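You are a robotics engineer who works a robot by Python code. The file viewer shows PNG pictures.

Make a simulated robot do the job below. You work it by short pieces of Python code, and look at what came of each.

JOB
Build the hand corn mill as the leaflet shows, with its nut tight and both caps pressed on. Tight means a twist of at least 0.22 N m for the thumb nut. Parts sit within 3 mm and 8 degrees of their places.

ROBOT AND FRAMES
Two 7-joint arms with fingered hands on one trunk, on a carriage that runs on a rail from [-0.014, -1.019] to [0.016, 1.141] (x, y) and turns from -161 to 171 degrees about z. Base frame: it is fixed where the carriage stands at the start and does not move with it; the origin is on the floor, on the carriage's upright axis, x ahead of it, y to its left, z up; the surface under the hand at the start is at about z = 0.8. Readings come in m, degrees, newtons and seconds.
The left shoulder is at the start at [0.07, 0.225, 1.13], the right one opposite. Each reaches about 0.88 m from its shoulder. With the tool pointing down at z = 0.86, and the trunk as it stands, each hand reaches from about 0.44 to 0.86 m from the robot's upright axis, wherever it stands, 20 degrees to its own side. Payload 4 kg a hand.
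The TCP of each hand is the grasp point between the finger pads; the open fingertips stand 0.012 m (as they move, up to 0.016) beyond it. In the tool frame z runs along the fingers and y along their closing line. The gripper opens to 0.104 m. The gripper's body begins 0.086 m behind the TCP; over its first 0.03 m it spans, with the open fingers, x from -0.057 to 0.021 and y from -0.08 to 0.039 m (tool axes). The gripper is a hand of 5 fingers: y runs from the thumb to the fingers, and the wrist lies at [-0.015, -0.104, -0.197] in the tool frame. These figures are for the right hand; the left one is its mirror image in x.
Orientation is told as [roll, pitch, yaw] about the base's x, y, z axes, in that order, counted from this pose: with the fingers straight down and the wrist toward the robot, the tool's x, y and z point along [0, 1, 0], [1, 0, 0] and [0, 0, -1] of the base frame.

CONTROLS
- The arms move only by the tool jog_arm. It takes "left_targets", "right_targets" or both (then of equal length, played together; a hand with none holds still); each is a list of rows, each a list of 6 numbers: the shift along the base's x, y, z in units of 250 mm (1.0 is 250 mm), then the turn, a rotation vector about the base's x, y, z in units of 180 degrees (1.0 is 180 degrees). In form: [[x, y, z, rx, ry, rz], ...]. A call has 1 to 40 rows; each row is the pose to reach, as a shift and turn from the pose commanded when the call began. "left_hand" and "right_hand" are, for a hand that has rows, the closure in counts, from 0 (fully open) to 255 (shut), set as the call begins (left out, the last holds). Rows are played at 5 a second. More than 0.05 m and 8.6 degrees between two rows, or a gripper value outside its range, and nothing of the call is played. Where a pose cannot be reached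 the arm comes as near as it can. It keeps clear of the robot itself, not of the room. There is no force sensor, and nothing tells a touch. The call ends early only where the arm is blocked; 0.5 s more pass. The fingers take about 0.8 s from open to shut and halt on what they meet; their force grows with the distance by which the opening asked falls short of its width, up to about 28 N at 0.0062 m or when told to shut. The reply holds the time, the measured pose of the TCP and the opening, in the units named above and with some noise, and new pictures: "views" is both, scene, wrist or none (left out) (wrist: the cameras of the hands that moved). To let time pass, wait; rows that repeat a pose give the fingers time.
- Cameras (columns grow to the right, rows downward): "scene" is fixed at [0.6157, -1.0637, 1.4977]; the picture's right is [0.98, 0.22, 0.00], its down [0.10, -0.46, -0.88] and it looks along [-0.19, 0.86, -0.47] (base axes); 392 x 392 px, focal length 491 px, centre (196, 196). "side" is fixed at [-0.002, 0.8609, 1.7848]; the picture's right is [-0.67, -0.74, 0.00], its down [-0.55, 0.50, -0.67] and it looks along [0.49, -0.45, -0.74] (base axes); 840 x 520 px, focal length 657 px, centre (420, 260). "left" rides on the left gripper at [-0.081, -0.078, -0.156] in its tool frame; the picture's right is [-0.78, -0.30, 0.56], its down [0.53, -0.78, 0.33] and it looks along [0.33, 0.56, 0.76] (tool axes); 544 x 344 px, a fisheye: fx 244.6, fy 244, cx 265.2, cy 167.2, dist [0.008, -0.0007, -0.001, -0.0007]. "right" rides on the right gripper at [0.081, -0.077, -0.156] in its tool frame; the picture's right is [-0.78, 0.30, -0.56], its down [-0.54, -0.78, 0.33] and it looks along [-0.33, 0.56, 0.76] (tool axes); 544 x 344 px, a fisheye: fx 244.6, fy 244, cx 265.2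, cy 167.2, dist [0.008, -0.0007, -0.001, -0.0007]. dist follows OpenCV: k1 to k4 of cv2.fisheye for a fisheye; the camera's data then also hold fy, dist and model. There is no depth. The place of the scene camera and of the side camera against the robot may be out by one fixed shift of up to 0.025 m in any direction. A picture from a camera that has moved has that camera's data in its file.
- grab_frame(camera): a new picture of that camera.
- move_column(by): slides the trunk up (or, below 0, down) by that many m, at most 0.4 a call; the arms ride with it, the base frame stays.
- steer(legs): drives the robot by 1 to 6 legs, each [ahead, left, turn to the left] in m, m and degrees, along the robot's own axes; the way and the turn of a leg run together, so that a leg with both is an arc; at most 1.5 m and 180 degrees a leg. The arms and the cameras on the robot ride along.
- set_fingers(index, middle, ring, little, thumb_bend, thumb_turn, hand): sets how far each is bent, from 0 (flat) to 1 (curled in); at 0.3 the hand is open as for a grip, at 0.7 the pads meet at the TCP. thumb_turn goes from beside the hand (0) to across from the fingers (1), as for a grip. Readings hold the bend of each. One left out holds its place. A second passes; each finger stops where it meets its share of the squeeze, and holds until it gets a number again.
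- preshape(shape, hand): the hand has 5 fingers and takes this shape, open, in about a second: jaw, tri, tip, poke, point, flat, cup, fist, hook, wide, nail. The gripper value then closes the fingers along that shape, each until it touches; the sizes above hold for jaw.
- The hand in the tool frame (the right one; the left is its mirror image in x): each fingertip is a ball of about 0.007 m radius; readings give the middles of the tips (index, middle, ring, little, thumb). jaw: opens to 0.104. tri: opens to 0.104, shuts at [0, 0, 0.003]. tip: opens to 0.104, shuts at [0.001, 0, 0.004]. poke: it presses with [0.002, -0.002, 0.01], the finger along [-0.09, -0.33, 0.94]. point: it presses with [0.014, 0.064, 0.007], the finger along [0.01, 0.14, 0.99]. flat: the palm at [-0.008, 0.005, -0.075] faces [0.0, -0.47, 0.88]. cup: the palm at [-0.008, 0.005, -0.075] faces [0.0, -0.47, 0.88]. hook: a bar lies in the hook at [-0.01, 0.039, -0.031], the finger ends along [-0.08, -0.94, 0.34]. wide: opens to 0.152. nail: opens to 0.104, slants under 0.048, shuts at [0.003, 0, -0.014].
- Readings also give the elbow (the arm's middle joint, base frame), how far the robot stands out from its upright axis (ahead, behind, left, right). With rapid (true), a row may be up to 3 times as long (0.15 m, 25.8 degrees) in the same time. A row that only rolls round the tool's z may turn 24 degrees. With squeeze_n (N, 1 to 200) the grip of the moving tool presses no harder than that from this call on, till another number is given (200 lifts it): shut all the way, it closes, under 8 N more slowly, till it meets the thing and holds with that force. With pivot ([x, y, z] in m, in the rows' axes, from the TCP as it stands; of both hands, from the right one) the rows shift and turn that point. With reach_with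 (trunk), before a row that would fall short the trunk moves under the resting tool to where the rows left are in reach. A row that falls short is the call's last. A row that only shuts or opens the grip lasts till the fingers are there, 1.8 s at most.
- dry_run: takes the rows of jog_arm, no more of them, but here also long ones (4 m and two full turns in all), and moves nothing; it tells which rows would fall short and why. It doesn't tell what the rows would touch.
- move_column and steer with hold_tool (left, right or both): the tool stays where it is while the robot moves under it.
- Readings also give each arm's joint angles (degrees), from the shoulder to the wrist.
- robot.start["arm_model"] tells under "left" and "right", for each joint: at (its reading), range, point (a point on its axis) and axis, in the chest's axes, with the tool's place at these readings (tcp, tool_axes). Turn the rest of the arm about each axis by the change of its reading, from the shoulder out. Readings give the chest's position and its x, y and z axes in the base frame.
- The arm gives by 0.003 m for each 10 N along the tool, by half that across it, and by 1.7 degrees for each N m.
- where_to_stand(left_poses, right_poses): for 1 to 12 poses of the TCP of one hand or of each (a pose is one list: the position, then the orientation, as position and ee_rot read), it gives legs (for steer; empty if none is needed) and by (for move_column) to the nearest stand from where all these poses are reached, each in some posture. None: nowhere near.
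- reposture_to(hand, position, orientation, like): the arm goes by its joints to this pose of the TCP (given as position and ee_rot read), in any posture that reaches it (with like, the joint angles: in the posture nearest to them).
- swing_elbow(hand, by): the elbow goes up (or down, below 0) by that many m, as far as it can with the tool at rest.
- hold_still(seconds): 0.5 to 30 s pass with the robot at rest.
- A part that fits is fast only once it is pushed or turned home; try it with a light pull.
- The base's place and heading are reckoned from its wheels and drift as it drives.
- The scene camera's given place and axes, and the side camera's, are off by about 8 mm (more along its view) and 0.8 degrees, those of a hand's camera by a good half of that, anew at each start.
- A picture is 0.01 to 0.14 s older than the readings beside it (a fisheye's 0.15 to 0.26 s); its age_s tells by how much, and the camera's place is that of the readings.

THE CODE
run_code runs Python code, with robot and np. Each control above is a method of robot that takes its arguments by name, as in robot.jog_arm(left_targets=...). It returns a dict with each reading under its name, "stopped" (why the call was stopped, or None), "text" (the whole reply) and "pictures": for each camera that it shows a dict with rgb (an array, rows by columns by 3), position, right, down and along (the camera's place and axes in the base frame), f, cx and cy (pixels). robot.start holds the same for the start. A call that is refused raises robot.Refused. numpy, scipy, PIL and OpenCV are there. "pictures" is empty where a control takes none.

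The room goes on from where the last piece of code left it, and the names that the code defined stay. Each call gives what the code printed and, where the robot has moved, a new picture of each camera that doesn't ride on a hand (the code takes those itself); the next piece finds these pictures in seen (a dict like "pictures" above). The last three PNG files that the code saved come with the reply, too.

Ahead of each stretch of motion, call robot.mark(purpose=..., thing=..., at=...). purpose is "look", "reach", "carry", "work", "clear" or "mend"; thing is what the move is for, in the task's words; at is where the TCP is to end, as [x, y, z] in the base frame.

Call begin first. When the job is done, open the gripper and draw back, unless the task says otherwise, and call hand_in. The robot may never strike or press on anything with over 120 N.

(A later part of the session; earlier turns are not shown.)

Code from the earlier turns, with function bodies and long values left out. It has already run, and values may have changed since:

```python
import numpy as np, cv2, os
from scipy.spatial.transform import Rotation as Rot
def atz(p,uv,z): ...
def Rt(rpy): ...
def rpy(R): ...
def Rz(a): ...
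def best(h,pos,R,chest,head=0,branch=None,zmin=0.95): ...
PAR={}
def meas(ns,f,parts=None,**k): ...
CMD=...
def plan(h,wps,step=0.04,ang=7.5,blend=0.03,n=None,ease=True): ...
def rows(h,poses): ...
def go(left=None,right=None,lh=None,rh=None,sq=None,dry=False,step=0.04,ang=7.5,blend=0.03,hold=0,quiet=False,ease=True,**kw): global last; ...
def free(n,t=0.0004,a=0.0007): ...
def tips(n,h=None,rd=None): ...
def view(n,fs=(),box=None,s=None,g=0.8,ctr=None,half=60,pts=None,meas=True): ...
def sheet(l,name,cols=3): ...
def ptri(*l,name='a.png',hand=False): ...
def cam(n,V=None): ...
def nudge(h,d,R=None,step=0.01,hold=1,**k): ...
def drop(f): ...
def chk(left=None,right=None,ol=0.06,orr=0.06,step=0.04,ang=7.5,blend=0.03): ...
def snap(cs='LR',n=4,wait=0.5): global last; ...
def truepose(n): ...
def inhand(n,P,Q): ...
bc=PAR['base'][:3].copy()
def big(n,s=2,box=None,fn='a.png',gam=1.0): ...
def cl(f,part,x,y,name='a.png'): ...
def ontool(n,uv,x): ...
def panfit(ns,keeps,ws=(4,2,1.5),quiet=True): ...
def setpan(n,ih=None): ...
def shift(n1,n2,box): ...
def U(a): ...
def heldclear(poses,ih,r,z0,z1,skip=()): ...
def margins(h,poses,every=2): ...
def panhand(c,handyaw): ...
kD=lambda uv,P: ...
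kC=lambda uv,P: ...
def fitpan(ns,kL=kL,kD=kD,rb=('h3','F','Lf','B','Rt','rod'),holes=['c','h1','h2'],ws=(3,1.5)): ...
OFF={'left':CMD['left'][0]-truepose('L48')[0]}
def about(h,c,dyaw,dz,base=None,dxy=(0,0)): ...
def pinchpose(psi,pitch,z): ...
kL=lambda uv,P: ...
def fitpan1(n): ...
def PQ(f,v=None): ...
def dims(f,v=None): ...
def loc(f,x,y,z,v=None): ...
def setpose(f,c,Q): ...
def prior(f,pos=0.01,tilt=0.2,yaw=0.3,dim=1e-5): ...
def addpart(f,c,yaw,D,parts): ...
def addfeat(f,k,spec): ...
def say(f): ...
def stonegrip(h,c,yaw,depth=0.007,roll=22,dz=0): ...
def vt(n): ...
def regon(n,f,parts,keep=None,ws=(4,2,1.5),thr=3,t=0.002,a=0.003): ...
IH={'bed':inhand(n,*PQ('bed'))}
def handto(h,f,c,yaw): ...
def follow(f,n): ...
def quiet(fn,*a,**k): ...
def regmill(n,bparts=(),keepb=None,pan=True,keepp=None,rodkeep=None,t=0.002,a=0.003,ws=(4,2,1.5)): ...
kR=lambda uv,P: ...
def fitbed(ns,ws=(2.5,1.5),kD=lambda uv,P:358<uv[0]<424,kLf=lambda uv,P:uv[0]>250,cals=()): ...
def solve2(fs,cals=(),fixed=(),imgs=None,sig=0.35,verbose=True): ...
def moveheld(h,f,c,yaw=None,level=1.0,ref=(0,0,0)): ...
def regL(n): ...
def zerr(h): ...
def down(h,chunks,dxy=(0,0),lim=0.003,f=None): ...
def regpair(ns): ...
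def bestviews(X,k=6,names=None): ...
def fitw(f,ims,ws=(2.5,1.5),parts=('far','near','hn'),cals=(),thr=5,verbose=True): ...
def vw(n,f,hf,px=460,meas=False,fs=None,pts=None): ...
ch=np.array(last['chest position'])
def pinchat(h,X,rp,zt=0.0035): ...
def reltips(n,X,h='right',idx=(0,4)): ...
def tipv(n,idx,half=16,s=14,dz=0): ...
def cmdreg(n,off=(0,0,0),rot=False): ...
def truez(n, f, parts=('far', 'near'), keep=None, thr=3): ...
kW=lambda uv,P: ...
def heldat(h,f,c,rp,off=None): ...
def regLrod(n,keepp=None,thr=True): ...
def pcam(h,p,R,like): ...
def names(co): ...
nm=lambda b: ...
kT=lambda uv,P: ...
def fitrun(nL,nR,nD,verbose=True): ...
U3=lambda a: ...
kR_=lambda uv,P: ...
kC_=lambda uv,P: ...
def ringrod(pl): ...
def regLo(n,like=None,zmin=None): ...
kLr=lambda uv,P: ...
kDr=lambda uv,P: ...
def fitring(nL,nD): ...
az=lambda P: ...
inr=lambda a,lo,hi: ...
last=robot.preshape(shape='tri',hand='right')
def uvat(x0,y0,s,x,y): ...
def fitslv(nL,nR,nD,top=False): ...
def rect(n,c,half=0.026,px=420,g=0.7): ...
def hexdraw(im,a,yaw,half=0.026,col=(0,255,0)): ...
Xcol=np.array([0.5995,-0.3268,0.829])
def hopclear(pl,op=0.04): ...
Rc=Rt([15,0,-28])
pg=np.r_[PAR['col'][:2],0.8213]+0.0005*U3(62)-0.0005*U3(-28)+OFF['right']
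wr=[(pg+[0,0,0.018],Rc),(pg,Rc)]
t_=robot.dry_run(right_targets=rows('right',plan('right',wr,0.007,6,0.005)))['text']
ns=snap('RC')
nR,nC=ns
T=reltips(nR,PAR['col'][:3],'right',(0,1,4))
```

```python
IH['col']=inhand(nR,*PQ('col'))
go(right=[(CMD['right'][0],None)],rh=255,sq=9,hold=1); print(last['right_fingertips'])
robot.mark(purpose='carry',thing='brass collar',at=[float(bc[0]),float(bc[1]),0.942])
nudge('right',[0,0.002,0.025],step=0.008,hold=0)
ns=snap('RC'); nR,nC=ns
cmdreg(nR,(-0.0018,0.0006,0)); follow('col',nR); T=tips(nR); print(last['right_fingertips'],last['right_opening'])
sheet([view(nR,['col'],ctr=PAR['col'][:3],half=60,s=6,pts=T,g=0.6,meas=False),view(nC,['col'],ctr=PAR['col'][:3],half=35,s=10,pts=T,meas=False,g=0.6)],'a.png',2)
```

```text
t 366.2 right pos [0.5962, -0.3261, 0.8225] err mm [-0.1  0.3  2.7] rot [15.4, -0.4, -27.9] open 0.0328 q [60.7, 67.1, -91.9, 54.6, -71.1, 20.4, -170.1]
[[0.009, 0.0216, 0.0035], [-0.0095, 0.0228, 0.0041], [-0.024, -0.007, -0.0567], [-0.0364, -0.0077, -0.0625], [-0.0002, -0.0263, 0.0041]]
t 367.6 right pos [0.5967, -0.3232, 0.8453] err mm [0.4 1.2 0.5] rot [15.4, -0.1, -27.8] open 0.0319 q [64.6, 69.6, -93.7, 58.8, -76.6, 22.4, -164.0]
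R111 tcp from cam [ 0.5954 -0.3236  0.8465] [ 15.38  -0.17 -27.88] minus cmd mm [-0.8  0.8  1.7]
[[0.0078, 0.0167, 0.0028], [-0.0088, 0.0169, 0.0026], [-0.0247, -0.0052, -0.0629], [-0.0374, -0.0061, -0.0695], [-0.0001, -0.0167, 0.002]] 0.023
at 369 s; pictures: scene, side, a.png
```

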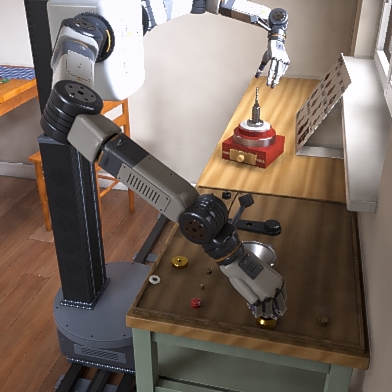

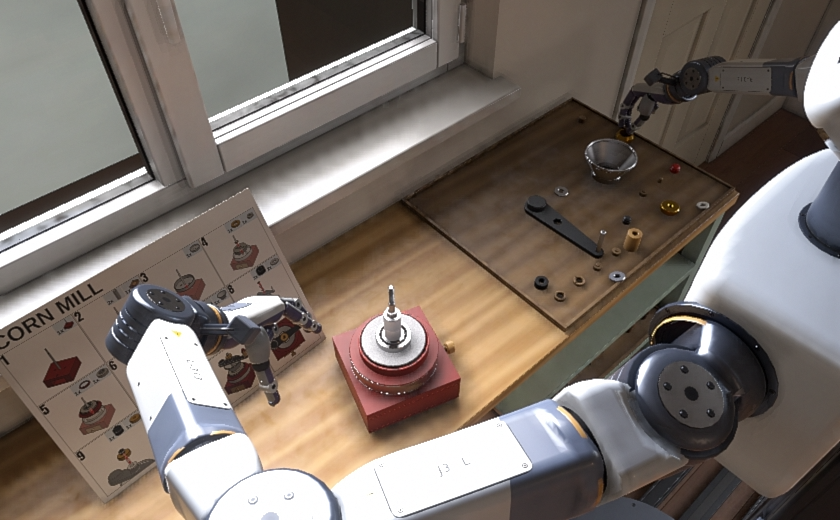

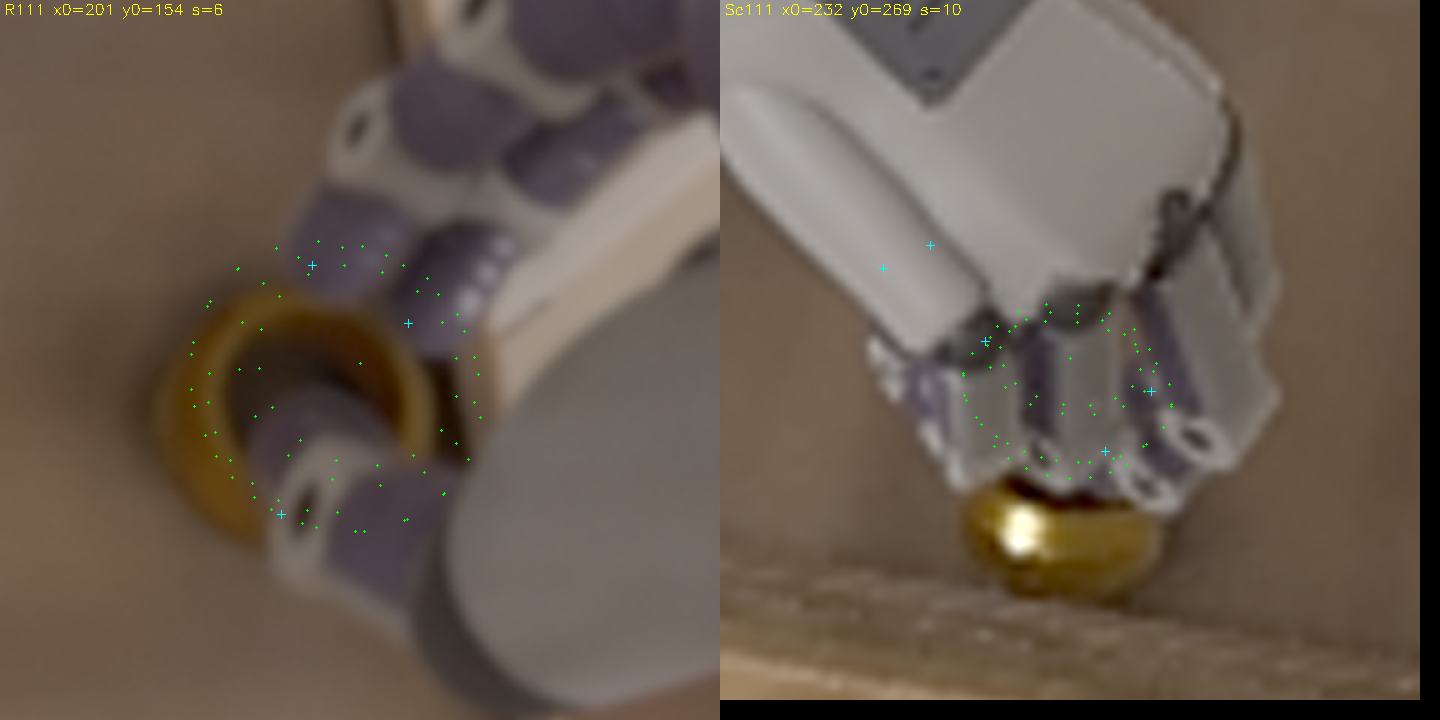

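```python
PAR['col'][:6]=[0.598,-0.328,0.8274,0,0,0]; PAR['col'][8]=0.018; drop('col'); prior('col',[0.004,0.004,1e-4],1e-4,1e-4,1e-5)
for w in(4,2.5,1.5):
    meas([nR],'col',['hole'],w=w,thr=4,keep=lambda uv,P:uv[1]<218 or uv[0]<241); quiet(solve2,['col'])
say('col'); a0=view(nR,['col'],ctr=PAR['col'][:3],half=50,s=6,g=0.6)
robot.mark(purpose='mend',thing='brass collar',at=[0.598,-0.328,0.805])
last=robot.preshape(shape='nail',hand='right')
OFF['right']=np.array([-0.0018,0.0006,0.0]); Rc=Rt([18,0,-29])
def nailat(X,R,zt=-0.0175): return np.array(X)-R@np.array([0.001,-0.0005,zt])+OFF['right']
pg=nailat(np.r_[PAR['col'][:2],0.8184+0.002],Rc); print(pg)
wr=[(pg+[0,0,0.028],Rc)]
print(robot.dry_run(right_targets=rows('right',plan('right',wr+[(pg,Rc)],0.007,6,0.005)))['text'][:100])
go(right=wr,step=0.006,rh=140,hold=2)
ns=snap('RC'); nR,nC=ns; cmdreg(nR,OFF['right']); regon(nR,'col',['hole'],ws=(3,2),t=0.0015,a=0.001); T=reltips(nR,PAR['col'][:3]); print(last['right_fingertips'],last['right_opening'])
sheet([a0,view(nR,['col'],ctr=PAR['col'][:3],half=60,s=6,pts=T,g=0.6),view(nC,['col'],ctr=PAR['col'][:3],half=35,s=10,pts=T,meas=False,g=0.6)],'a.png',3)
```

```text
col c [ 0.6002 -0.3281  0.8274] from rod mm [ 126.  -816.5] axis deg [-0.  0.] yaw 0.0 {'ri': np.float64(13.5), 'r': np.float64(20.2), 'h': np.float64(18.0), 'rt': np.float64(16.0)}
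[ 0.601  -0.3239  0.8034]
every row is in reach
right fingertips at the last pose, as now bent (base frame): [[0.649, -0.346, 
t 371.1 right pos [0.6018, -0.3228, 0.8322] err mm [0.8 1.1 0.8] rot [18.1, 0.1, -29.1] open 0.0429 q [60.4, 67.3, -89.8, 54.3, -68.5, 21.7, -170.9]
R112 tcp from cam [ 0.6012 -0.3245  0.8313] [ 18.02  -0.02 -29.18] minus cmd mm [ 0.3 -0.7 -0.1]
reg R112 [ 2.7 -1.1 -2.2  0.  -0.1  0. ] cmd-true [-3.   1.8  2.3] [ 18.03  -0.02 -29.18]
tips rel mm [[ 28.4 -16.   15.5]
 [-24.6  13.7  15. ]] cmd-true [-3.   1.8  2.3]
[[0.0004, 0.0305, -0.0144], [-0.009, -0.004, -0.0476], [-0.0254, -0.0068, -0.0549], [-0.036, -0.0083, -0.062], [0.0003, -0.0302, -0.0139]] 0.0447
at 372 s; pictures: scene, side, a.png
```

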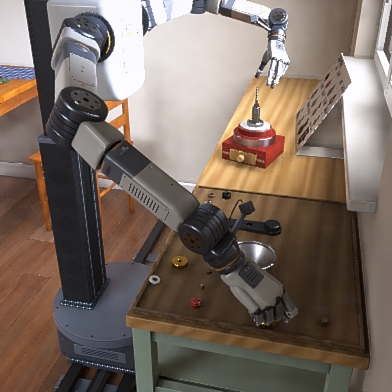

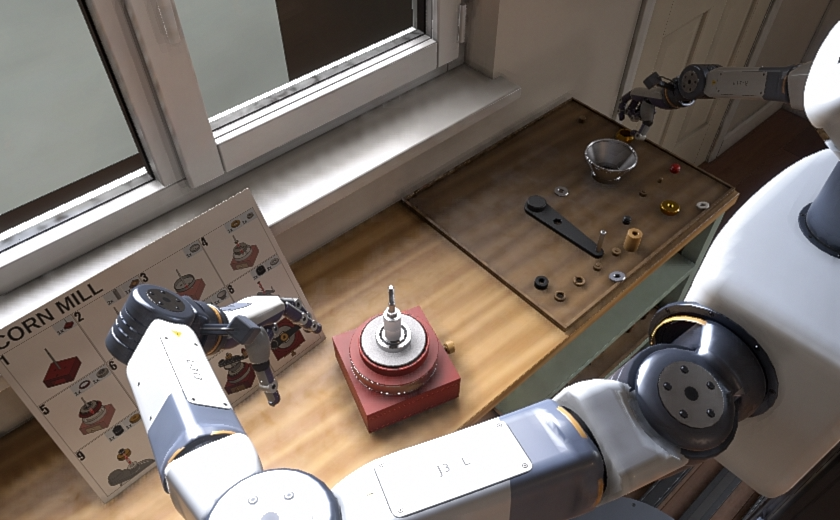

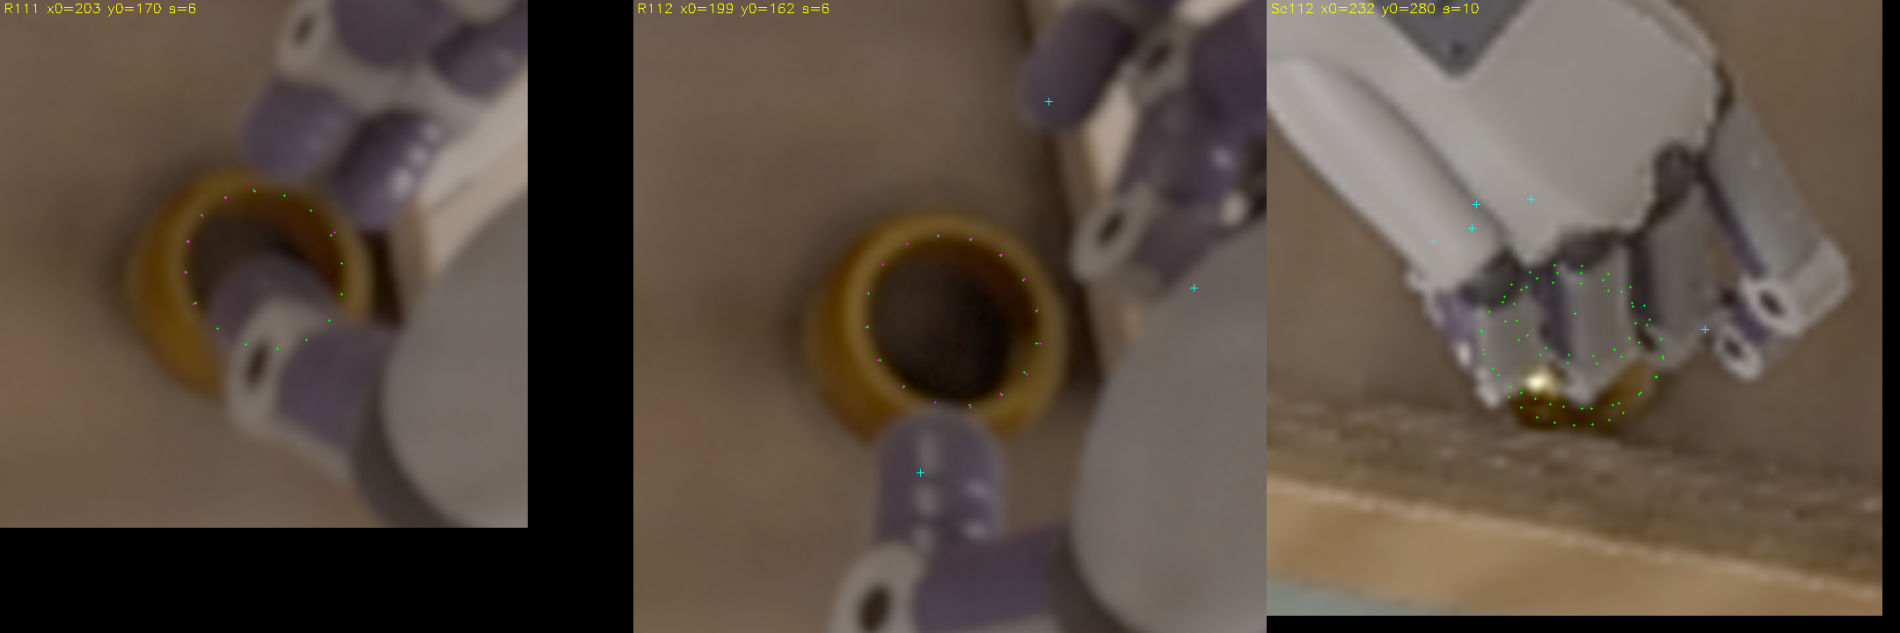

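```python
cmdreg('R87',(-0.0002,-0.0019,0)); pT,RT=truepose('R87')
sheet([view('L87',[],ctr=pT+[0,0,0.025],half=45,s=8),view('R87',[],ctr=pT+[0,0,0.025],half=60,s=6),view('Sd87',[],ctr=pT+[0,0,0.025],half=45,s=8),view(nR,[],ctr=truepose(nR)[0]+[0,0,0.025],half=60,s=6)],'a.png',2)
```

```text
at 372 s; pictures: a.png
```

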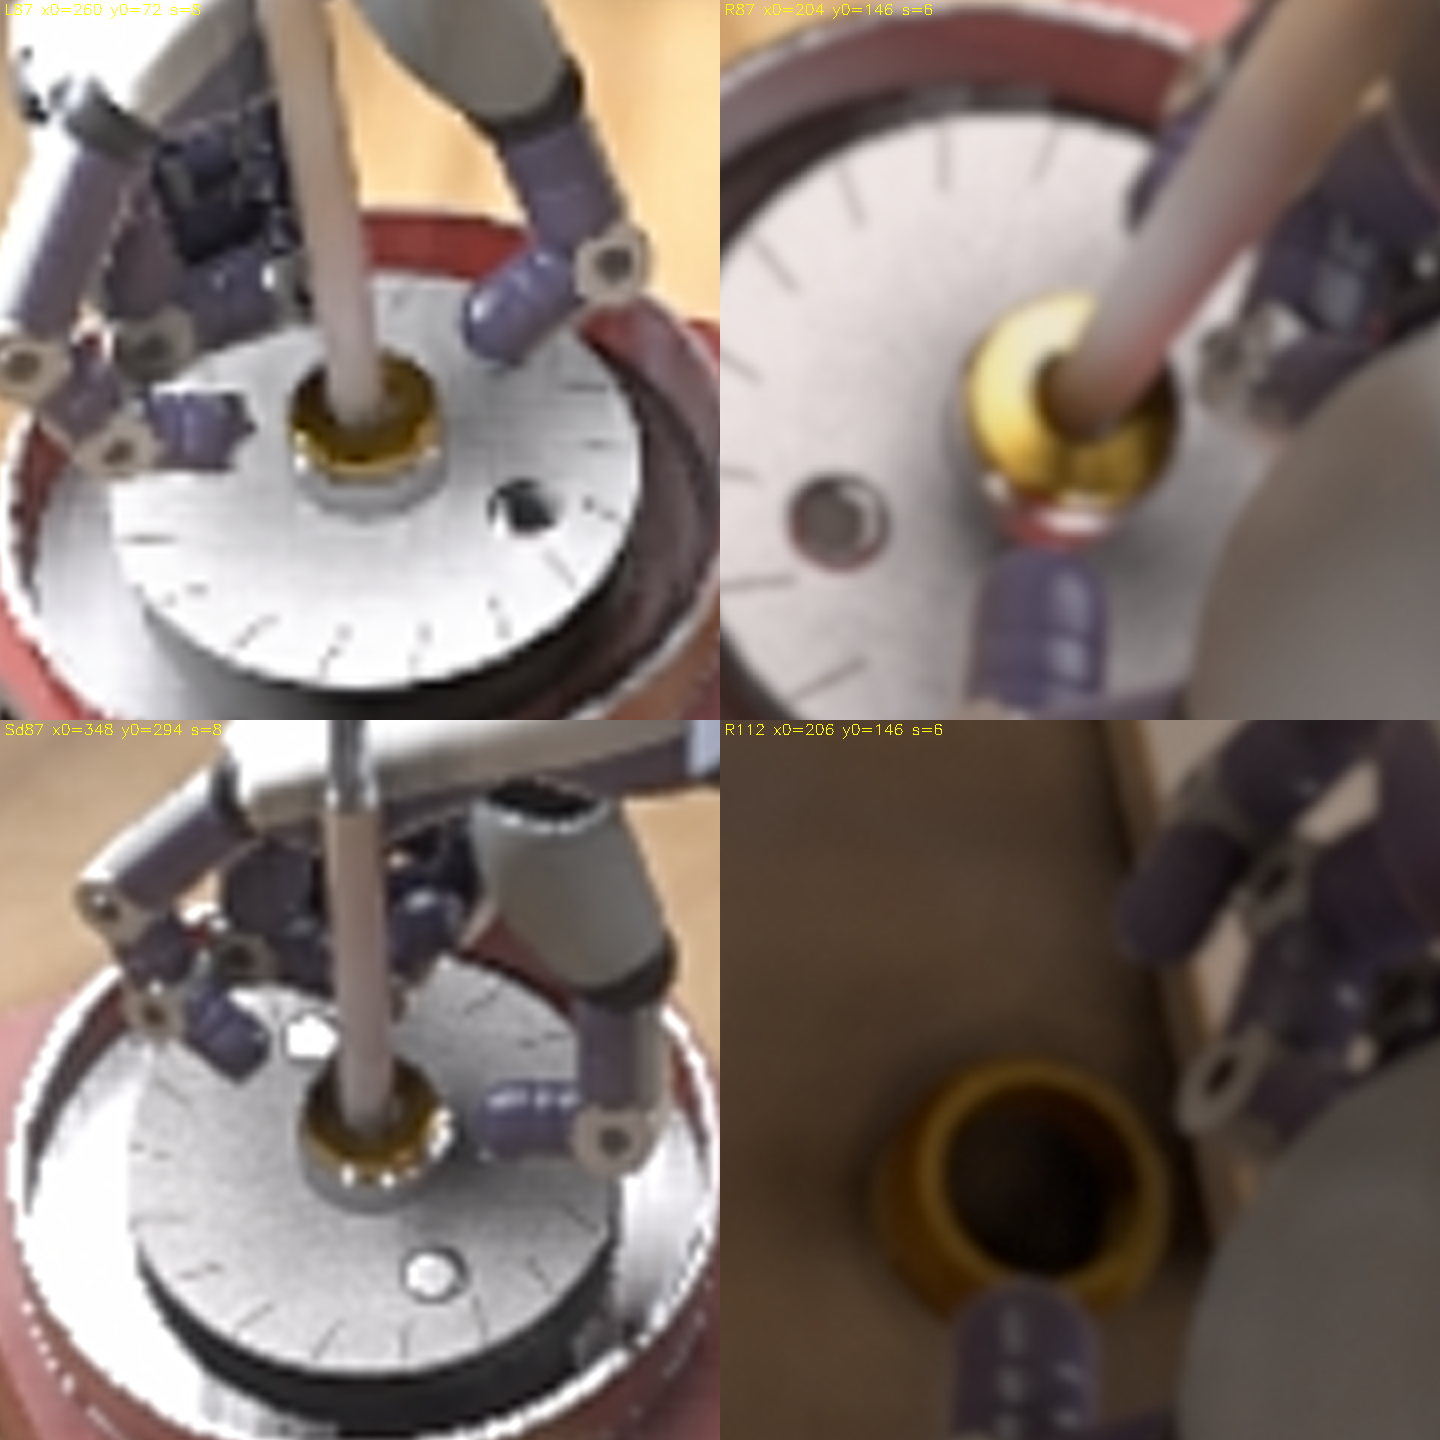

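```python
for l in([(150,345),(243,958)],[(1225,350),(150,345)],[(1225,350),(285,280)],[(610,265),(610,1138)],[(120,450),(150,1015)],[(20,368),(107,913)]):
    X_=ptri(*l); print(l,np.round((X_-pT)@RT*1000,1))
```

```text
tri [0.5094 0.49   0.9221] res mm [0.7 0.7]
[(150, 345), (243, 958)] [ -6.5  33.4 -33.1]
tri [0.5061 0.4793 0.9043] res mm [10.1 10.1]
[(1225, 350), (150, 345)] [-20.3  25.3 -19.3]
tri [0.4843 0.479  0.9266] res mm [2.3 2.3]
[(1225, 350), (285, 280)] [ -2.8   6.1 -36.6]
tri [0.4295 0.4642 0.9189] res mm [0.1 0.1]
[(610, 265), (610, 1138)] [  6.4 -49.2 -24.8]
tri [0.5119 0.5118 0.9195] res mm [0. 0.]
[(120, 450), (150, 1015)] [  9.4  45.8 -24.1]
tri [0.5255 0.5102 0.9386] res mm [0.3 0.3]
[(20, 368), (107, 913)] [  8.9  57.1 -44.7]
at 372 s; pictures: none, as the robot has not moved
```

```python
OFF['right']=np.array([-0.0027,0.0012,0.0008]); Rc=Rt([17,0,-29])
pg=nailat(np.r_[PAR['col'][:2],0.8184+0.0015],Rc)-0.0008*U3(-29); print(pg,CMD['right'][0])
go(right=[(pg+[0,0,0.018],Rc),(pg,Rc)],step=0.006,blend=0.005)
ns=snap('RC'); nR,nC=ns; cmdreg(nR,OFF['right']); regon(nR,'col',['hole'],ws=(3,2),t=0.0015,a=0.001); T=reltips(nR,PAR['col'][:3]); print(last['right_fingertips'],last['right_opening'],last['right_bend'])
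sheet([view(nR,['col'],ctr=PAR['col'][:3],half=60,s=6,pts=T,g=0.6),view(nC,['col'],ctr=PAR['col'][:3],half=35,s=10,pts=T,meas=False,g=0.6)],'a.png',3)
```

```text
[ 0.5992 -0.3231  0.8037] [ 0.601  -0.3239  0.8314]
t 375.9 right pos [0.5981, -0.3218, 0.8052] err mm [-1.1  1.3  1.5] rot [17.3, 0.1, -29.0] open 0.0447 q [53.3, 65.0, -81.9, 51.7, -71.7, 21.4, -171.8]
R113 tcp from cam [ 0.5991 -0.3227  0.8038] [ 17.25   0.12 -29.06] minus cmd mm [-0.1  0.5  0.1]
reg R113 [ 1.9 -1.4 -0.7 -0.1 -0.1  0. ] cmd-true [-1.8  1.   0.6] [ 17.25   0.11 -29.06]
tips rel mm [[ 25.6 -14.2 -10.5]
 [-27.4  15.3 -10.9]] cmd-true [-1.8  1.   0.6]
[[0.0004, 0.0305, -0.0144], [-0.009, -0.0044, -0.0481], [-0.0254, -0.0068, -0.0549], [-0.036, -0.0083, -0.062], [0.0003, -0.0302, -0.0139]] 0.0445 [0.61, 0.93, 0.95, 0.96, 0.39, 1.0]
at 377 s; pictures: scene, side, a.png
```

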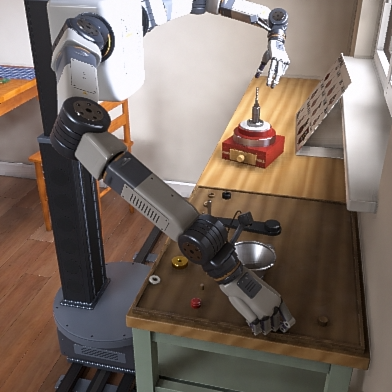

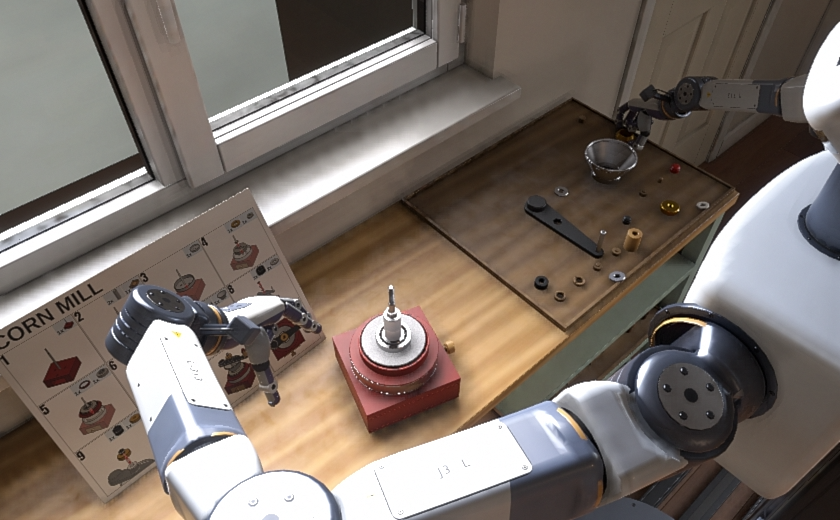

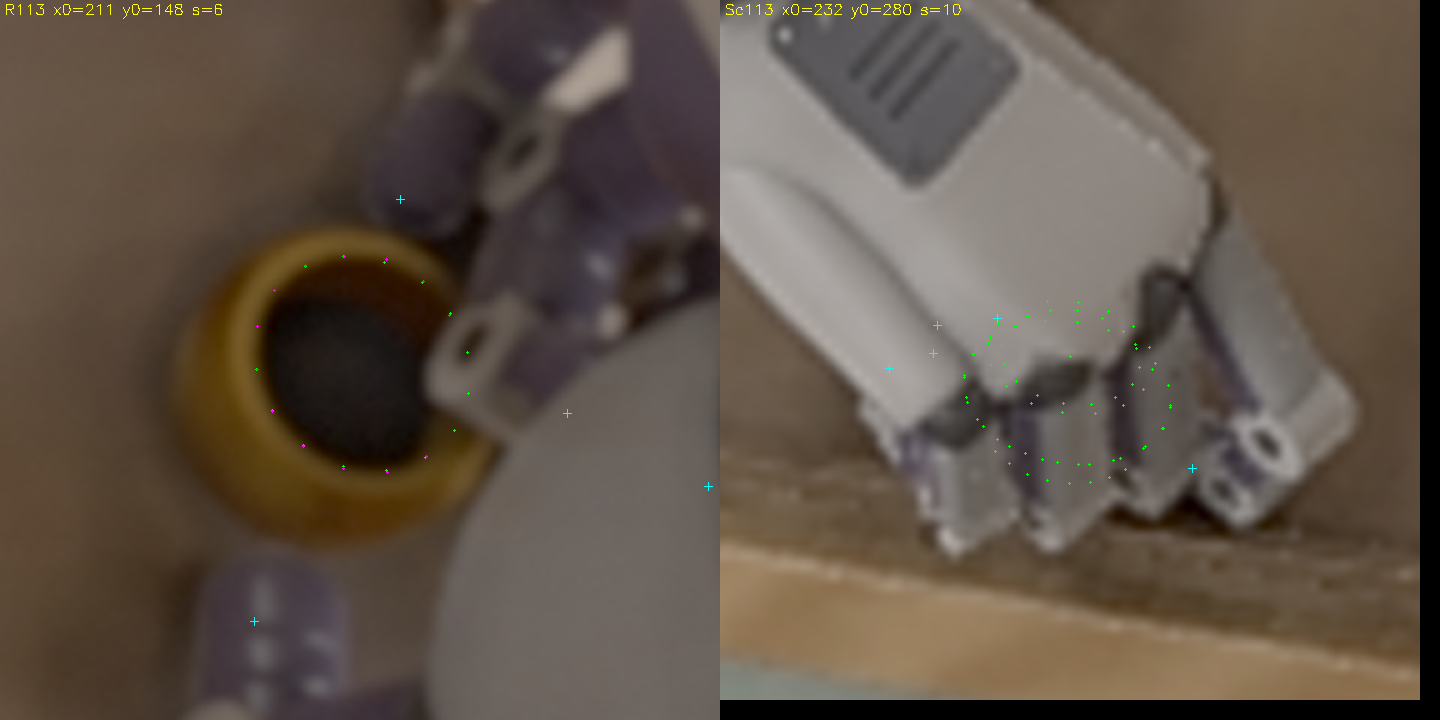

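```python
IH['col']=inhand(nR,*PQ('col'))
go(right=[(CMD['right'][0],None)],rh=255,sq=6,hold=1); print(last['right_fingertips'])
robot.mark(purpose='carry',thing='brass collar',at=[float(bc[0]),float(bc[1]),0.955])
nudge('right',[0,0.002,0.02],step=0.007,hold=0)
ns=snap('RC'); nR,nC=ns
cmdreg(nR,(-0.0018,0.001,0.0006)); follow('col',nR); T=tips(nR); print(last['right_fingertips'],last['right_opening'])
sheet([view(nR,['col'],ctr=PAR['col'][:3],half=60,s=6,pts=T,g=0.6,meas=False),view(nC,['col'],ctr=PAR['col'][:3],half=35,s=10,pts=T,meas=False,g=0.6)],'a.png',2)
```

```text
t 380.3 right pos [0.5978, -0.3218, 0.8049] err mm [-1.4  1.3  1.2] rot [17.5, 0.0, -29.1] open 0.0343 q [53.3, 65.0, -81.9, 51.7, -71.5, 21.4, -171.9]
[[0.002, 0.024, -0.0138], [-0.0084, -0.0035, -0.0539], [-0.0243, -0.0078, -0.0613], [-0.0355, -0.0081, -0.0662], [0.0018, -0.026, -0.0146]]
t 381.5 right pos [0.5977, -0.3202, 0.8238] err mm [-1.5  0.9  0.1] rot [17.5, 0.0, -29.1] open 0.033 q [56.2, 67.4, -83.8, 55.7, -76.0, 22.2, -166.3]
R114 tcp from cam [ 0.5989 -0.3198  0.8231] [ 17.35   0.03 -29.14] minus cmd mm [-0.4  1.3 -0.5]
[[0.0021, 0.0243, -0.0127], [-0.0078, -0.0027, -0.058], [-0.0247, -0.0047, -0.0648], [-0.0367, -0.0053, -0.0694], [0.0018, -0.026, -0.0146]] 0.033
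at 382 s; pictures: scene, side, a.png
```

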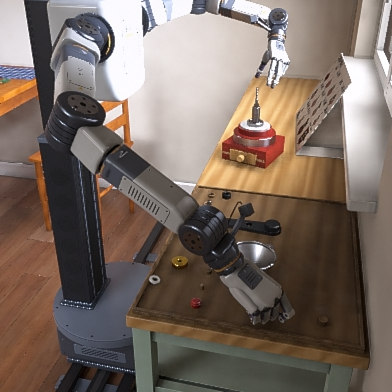

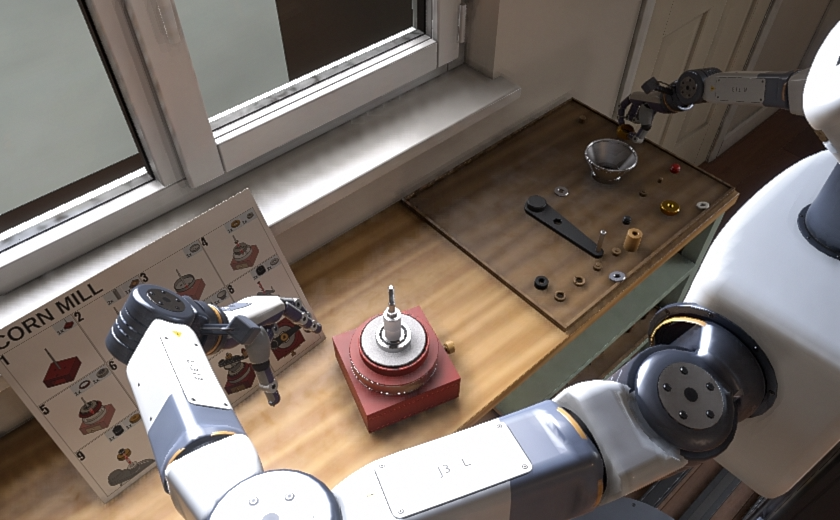

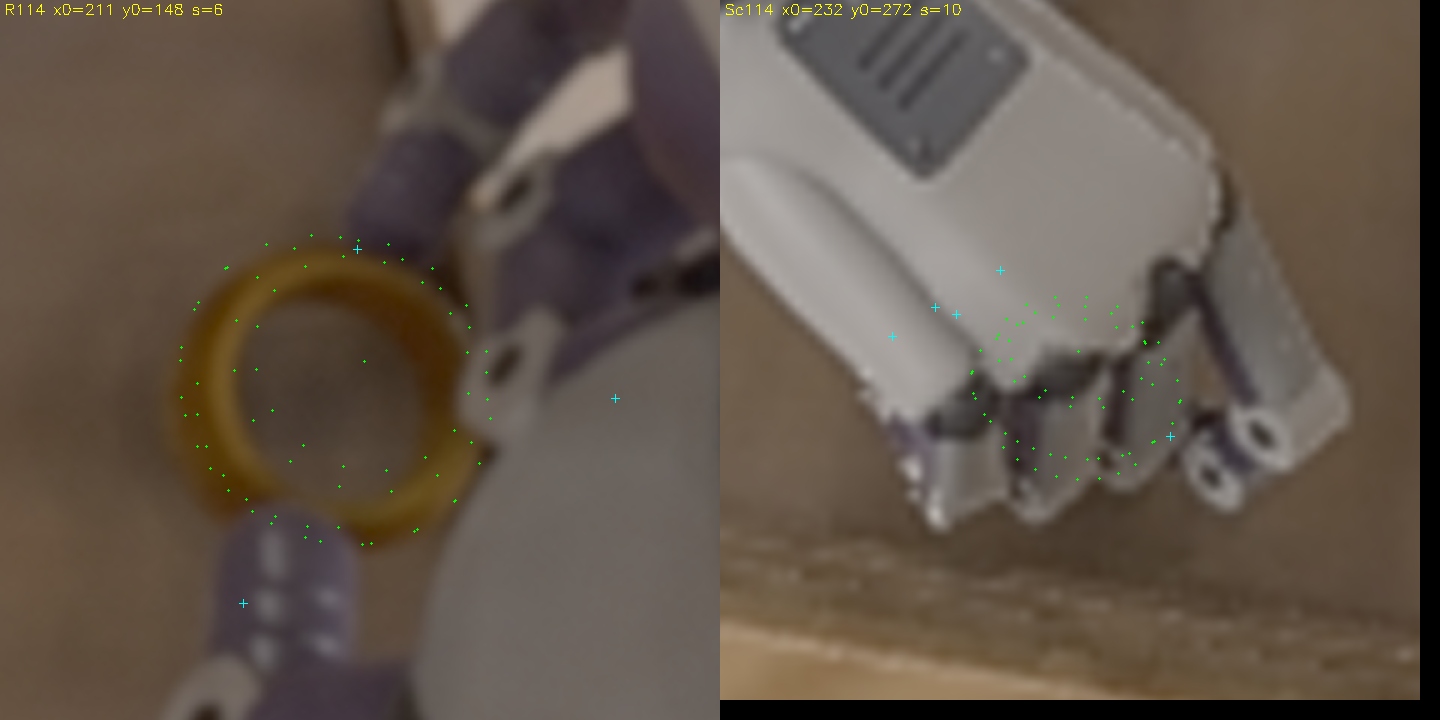

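```python
def tiltabout(f,rv_,ref):
    c0,Q0=PQ(f); P0=c0+Q0@np.array(ref); Qn=Rot.from_rotvec(rv_).as_matrix()@Q0; setpose(f,P0-Qn@np.array(ref),Qn)
tiltabout('col',np.radians(22)*np.cross([0,0,1],U3(151)),(0,0,-0.009)); drop('col'); prior('col',0.003,0.3,1e-4,1e-5)
addfeat('col','hb',('far','0,0,-h,ri',8,60))
kcol=lambda uv,P: not(uv[1]>229 and 245<uv[0]<272) and uv[0]<286 and not(uv[1]<192 and uv[0]>266)
for w in(3,2,1.5):
    meas([nR],'col',['hole','eq','hb'],w=w,thr=2,keep=kcol); quiet(solve2,['col'])
solve2(['col']); say('col')
n2=snap('RD',wait=0); print(last['time'],shift(nR,n2[0],(240,190,285,235)))
sheet([view(nR,['col'],ctr=PAR['col'][:3],half=45,s=8,g=0.6),view(n2[0],[],ctr=PAR['col'][:3],half=45,s=8,g=0.6),view(n2[1],['col'],ctr=PAR['col'][:3],half=22,s=16,g=0.6,meas=False),view(n2[1],[],ctr=PAR['col'][:3],half=22,s=16,g=0.6)],'a.png',2)
```

```text
col [ 597.3 -323.8  846.8 -238.6 -149.2   -1.1] +- [ 0.3  0.4  1.  17.6 18.8  0.1]
{('R114', 'col'): (22, 0.26)}
col c [ 0.5973 -0.3238  0.8468] from rod mm [ 123.1 -812.1] axis deg [-8.4 13.5] yaw -0.1 {'ri': np.float64(13.5), 'r': np.float64(20.2), 'h': np.float64(18.0), 'rt': np.float64(16.0)}
R115 tcp from cam [ 0.5989 -0.3198  0.8231] [ 17.35   0.03 -29.14] minus cmd mm [-0.4  1.3 -0.5]
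382.0 (array([-0.  ,  0.01]), 0.996)
at 385 s; pictures: a.png
```

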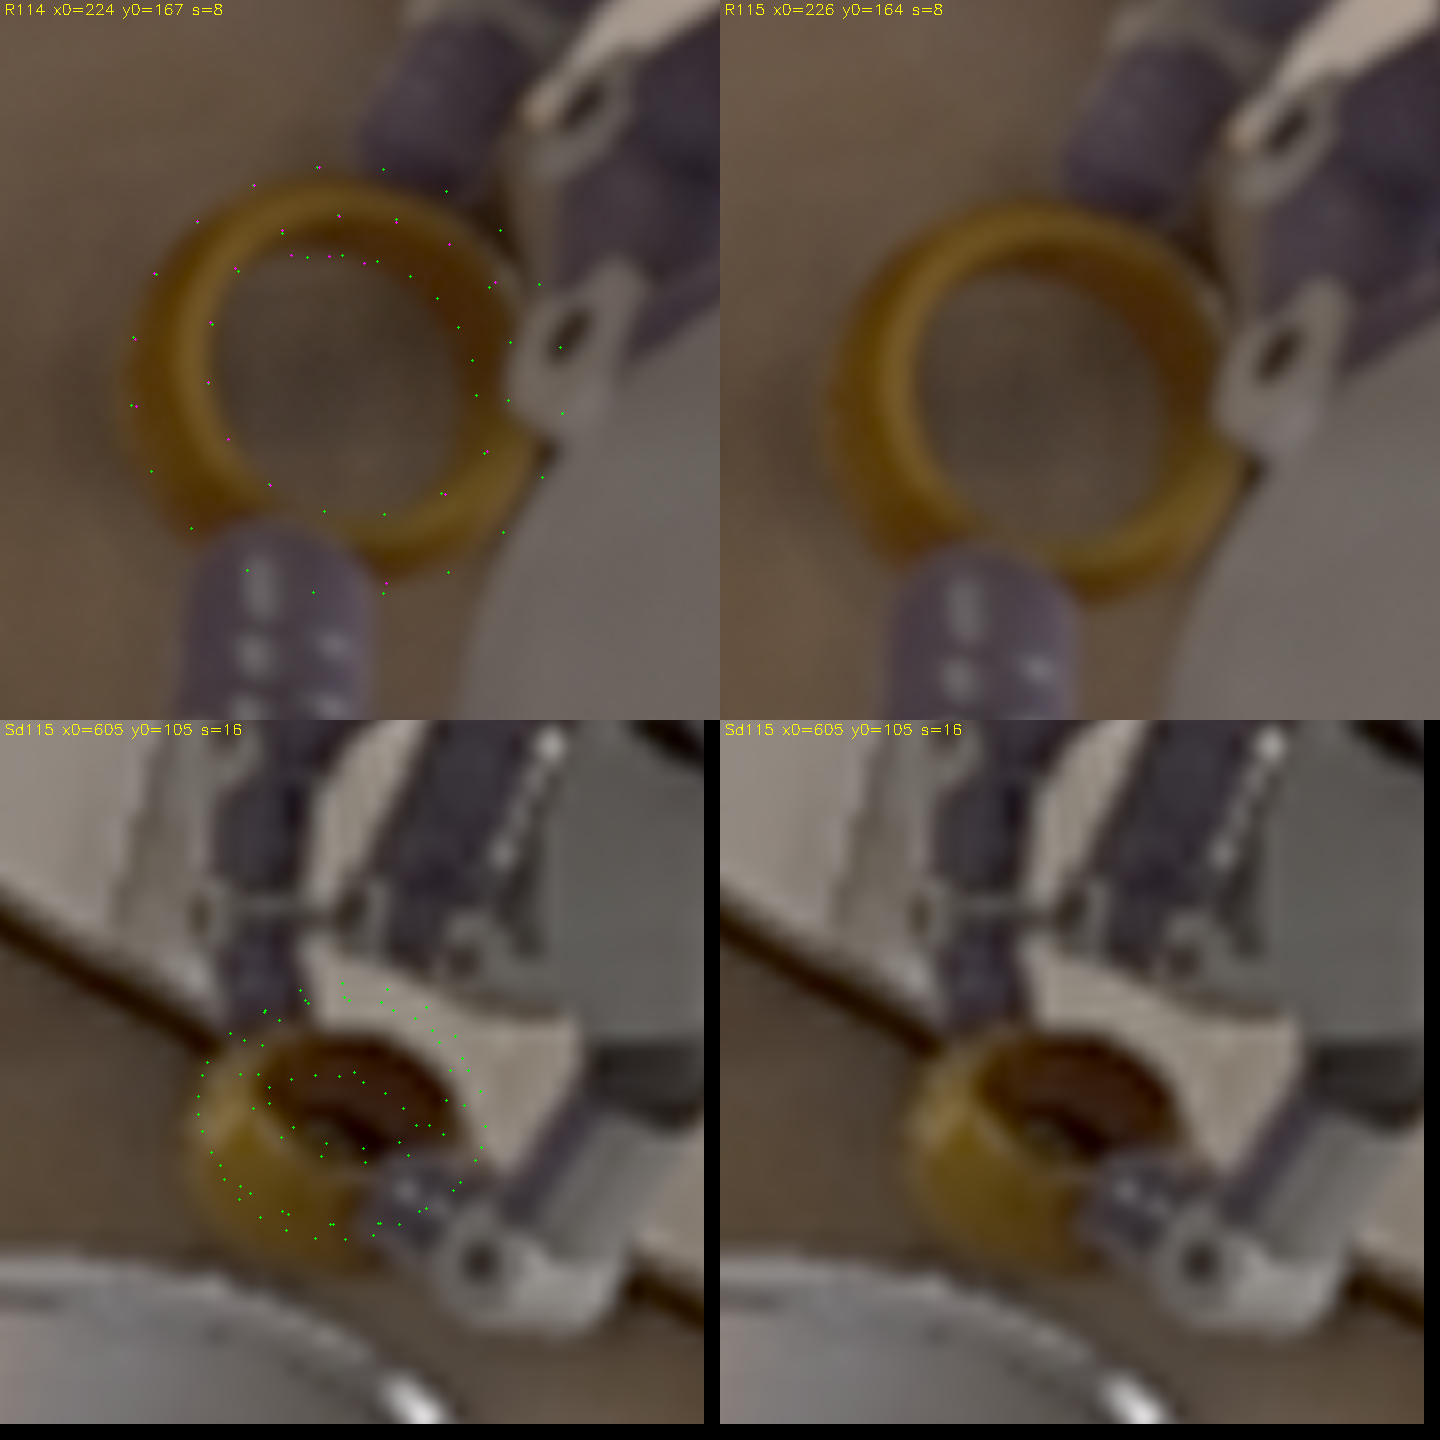

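```python
drop('col'); prior('col',0.003,0.3,1e-4,1e-5); PAR['col'][2]-=0.003
for w in(2.5,2,1.5):
    meas([nR],'col',['hole','eq','hb'],w=w,thr=2,keep=kcol); meas([n2[1]],'col',['hole'],w=w,thr=3,keep=lambda uv,P:uv[1]<131); quiet(solve2,['col'])
solve2(['col']); say('col'); IH['col']=inhand(nR,*PQ('col')); print(IH['col'][0])
OFF['right']=np.array([0.0,-0.0025,0.0])
wF=heldat('right','col',np.r_[bc[:2],1.045+0.012+0.018],(19,0,24))
wr=[(CMD['right'][0]+[-0.005,0.015,0.08],Rt([17,0,-32])),(np.array([0.55,-0.08,1.01]),Rt([18,0,-28])),(wF[0]+[0.02,-0.14,0.008],Rt([19,0,12])),wF]
pl=plan('right',wr,0.04,7,0.05); print(margins('right',pl),hopclear(pl,0.03),heldclear(pl,IH['col'],0.02,-0.018,0))
chk(right=wr,orr=0.03,step=0.04,ang=7,blend=0.05)
```

```text
col [ 598.  -325.1  843.1 -163.6 -177.7   -1.1] +- [ 0.2  0.3  0.5 11.1 13.6  0.1]
{('R114', 'col'): (23, 0.25), ('Sd115', 'col'): (13, 0.56)}
col c [ 0.598  -0.3251  0.8431] from rod mm [ 123.8 -813.4] axis deg [-10.1   9.3] yaw -0.1 {'ri': np.float64(13.5), 'r': np.float64(20.2), 'h': np.float64(18.0), 'rt': np.float64(16.0)}
[ 0.0021 -0.0012 -0.0203]
[38, 36, 47, 38, 28, 22, 18, 17, 19, 24, 30, 32, 26, 26] 0.03382843183639542 {'table': (0.037, 0), 'rod': (0.008, 23)}
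right 25 rows {'table': (0.025, 0, 18), 'rod': (0.018, 23, 14)}
arm-arm (np.float64(0.083), 24)
every row is in reach
right
at 387 s; pictures: scene, side
```

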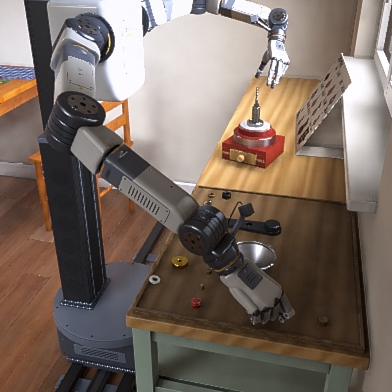

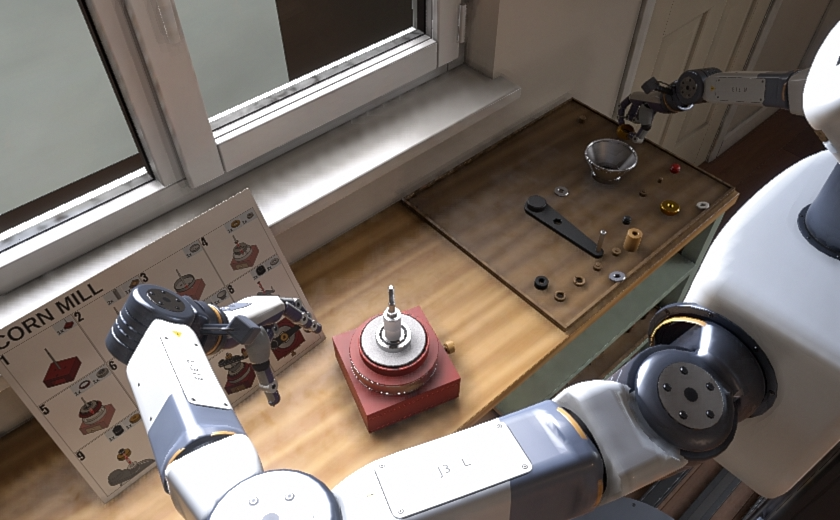

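```python
wF=handto('right','col',np.r_[bc[:2],1.045+0.012+0.018],50); print(wF[0],rpy(wF[1]))
wr=[(CMD['right'][0]+[-0.005,0.015,0.08],Rt([17,3,-32])),(np.array([0.55,-0.08,1.01]),Rt([19,9,-28])),(wF[0]+[0.02,-0.14,0.008],Rz(-10)@wF[1]),wF]
pl=plan('right',wr,0.04,7,0.05); print(margins('right',pl),hopclear(pl,0.03),heldclear(pl,IH['col'],0.02,-0.018,0))
t_=robot.dry_run(right_targets=rows('right',pl))['text']; print(t_[:160]); assert 'every row is in reach' in t_
go(right=wr,step=0.04,ang=7,blend=0.05)
ns=snap('LRD'); nL,nR,nD=ns; print(last['right_fingertips'])
cmdreg(nR,OFF['right']); follow('col',nR); regLo(nL,'L95',0.995); Xm=PAR['col'][:3]-[0,0,0.01]
sheet([view(nL,['col','thr'],ctr=Xm,half=45,s=7,meas=False),view(nR,['col'],ctr=Xm,half=50,s=6,g=0.8,meas=False),view(nD,['col','thr'],ctr=Xm,half=35,s=9,meas=False)],'a.png',3)
```

```text
[0.4691 0.4895 1.0555] [20.641  13.4796 21.3122]
[38, 32, 47, 43, 34, 28, 25, 24, 26, 31, 38, 30, 24, 24] 0.034401549441688856 {'table': (0.037, 0), 'rod': (0.008, 23)}
every row is in reach
right fingertips at the last pose, as now bent (base frame): [[0.494, 0.498, 1.062], [0.489, 0.468, 1.106], [0.493, 0.45, 1.107], [0.497, 
t 394.4 right pos [0.4701, 0.4916, 1.0554] err mm [ 1.   2.1 -0.1] rot [21.1, 13.3, 21.5] open 0.0326 q [86.7, 1.0, -84.3, 89.4, -109.9, 70.0, -101.8]
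L116 tcp from cam [0.4772 0.656  1.0202] [-22.2   -0.47 -60.03] minus cmd mm [ 0.8 -1.5  0.2]
R116 tcp from cam [0.469  0.4911 1.0559] [21.02 13.39 21.56] minus cmd mm [-0.1  1.7  0.4]
[[0.0021, 0.023, -0.0131], [-0.008, -0.0016, -0.0596], [-0.0254, -0.0037, -0.0651], [-0.0363, -0.0053, -0.0708], [0.0021, -0.0243, -0.0137]]
reg L116 [-0.5 -0.4 -1.1  0.6 -3.5 -0.5] cmd-true [-0.8  1.8  0.7]
at 396 s; pictures: scene, side, a.png
```

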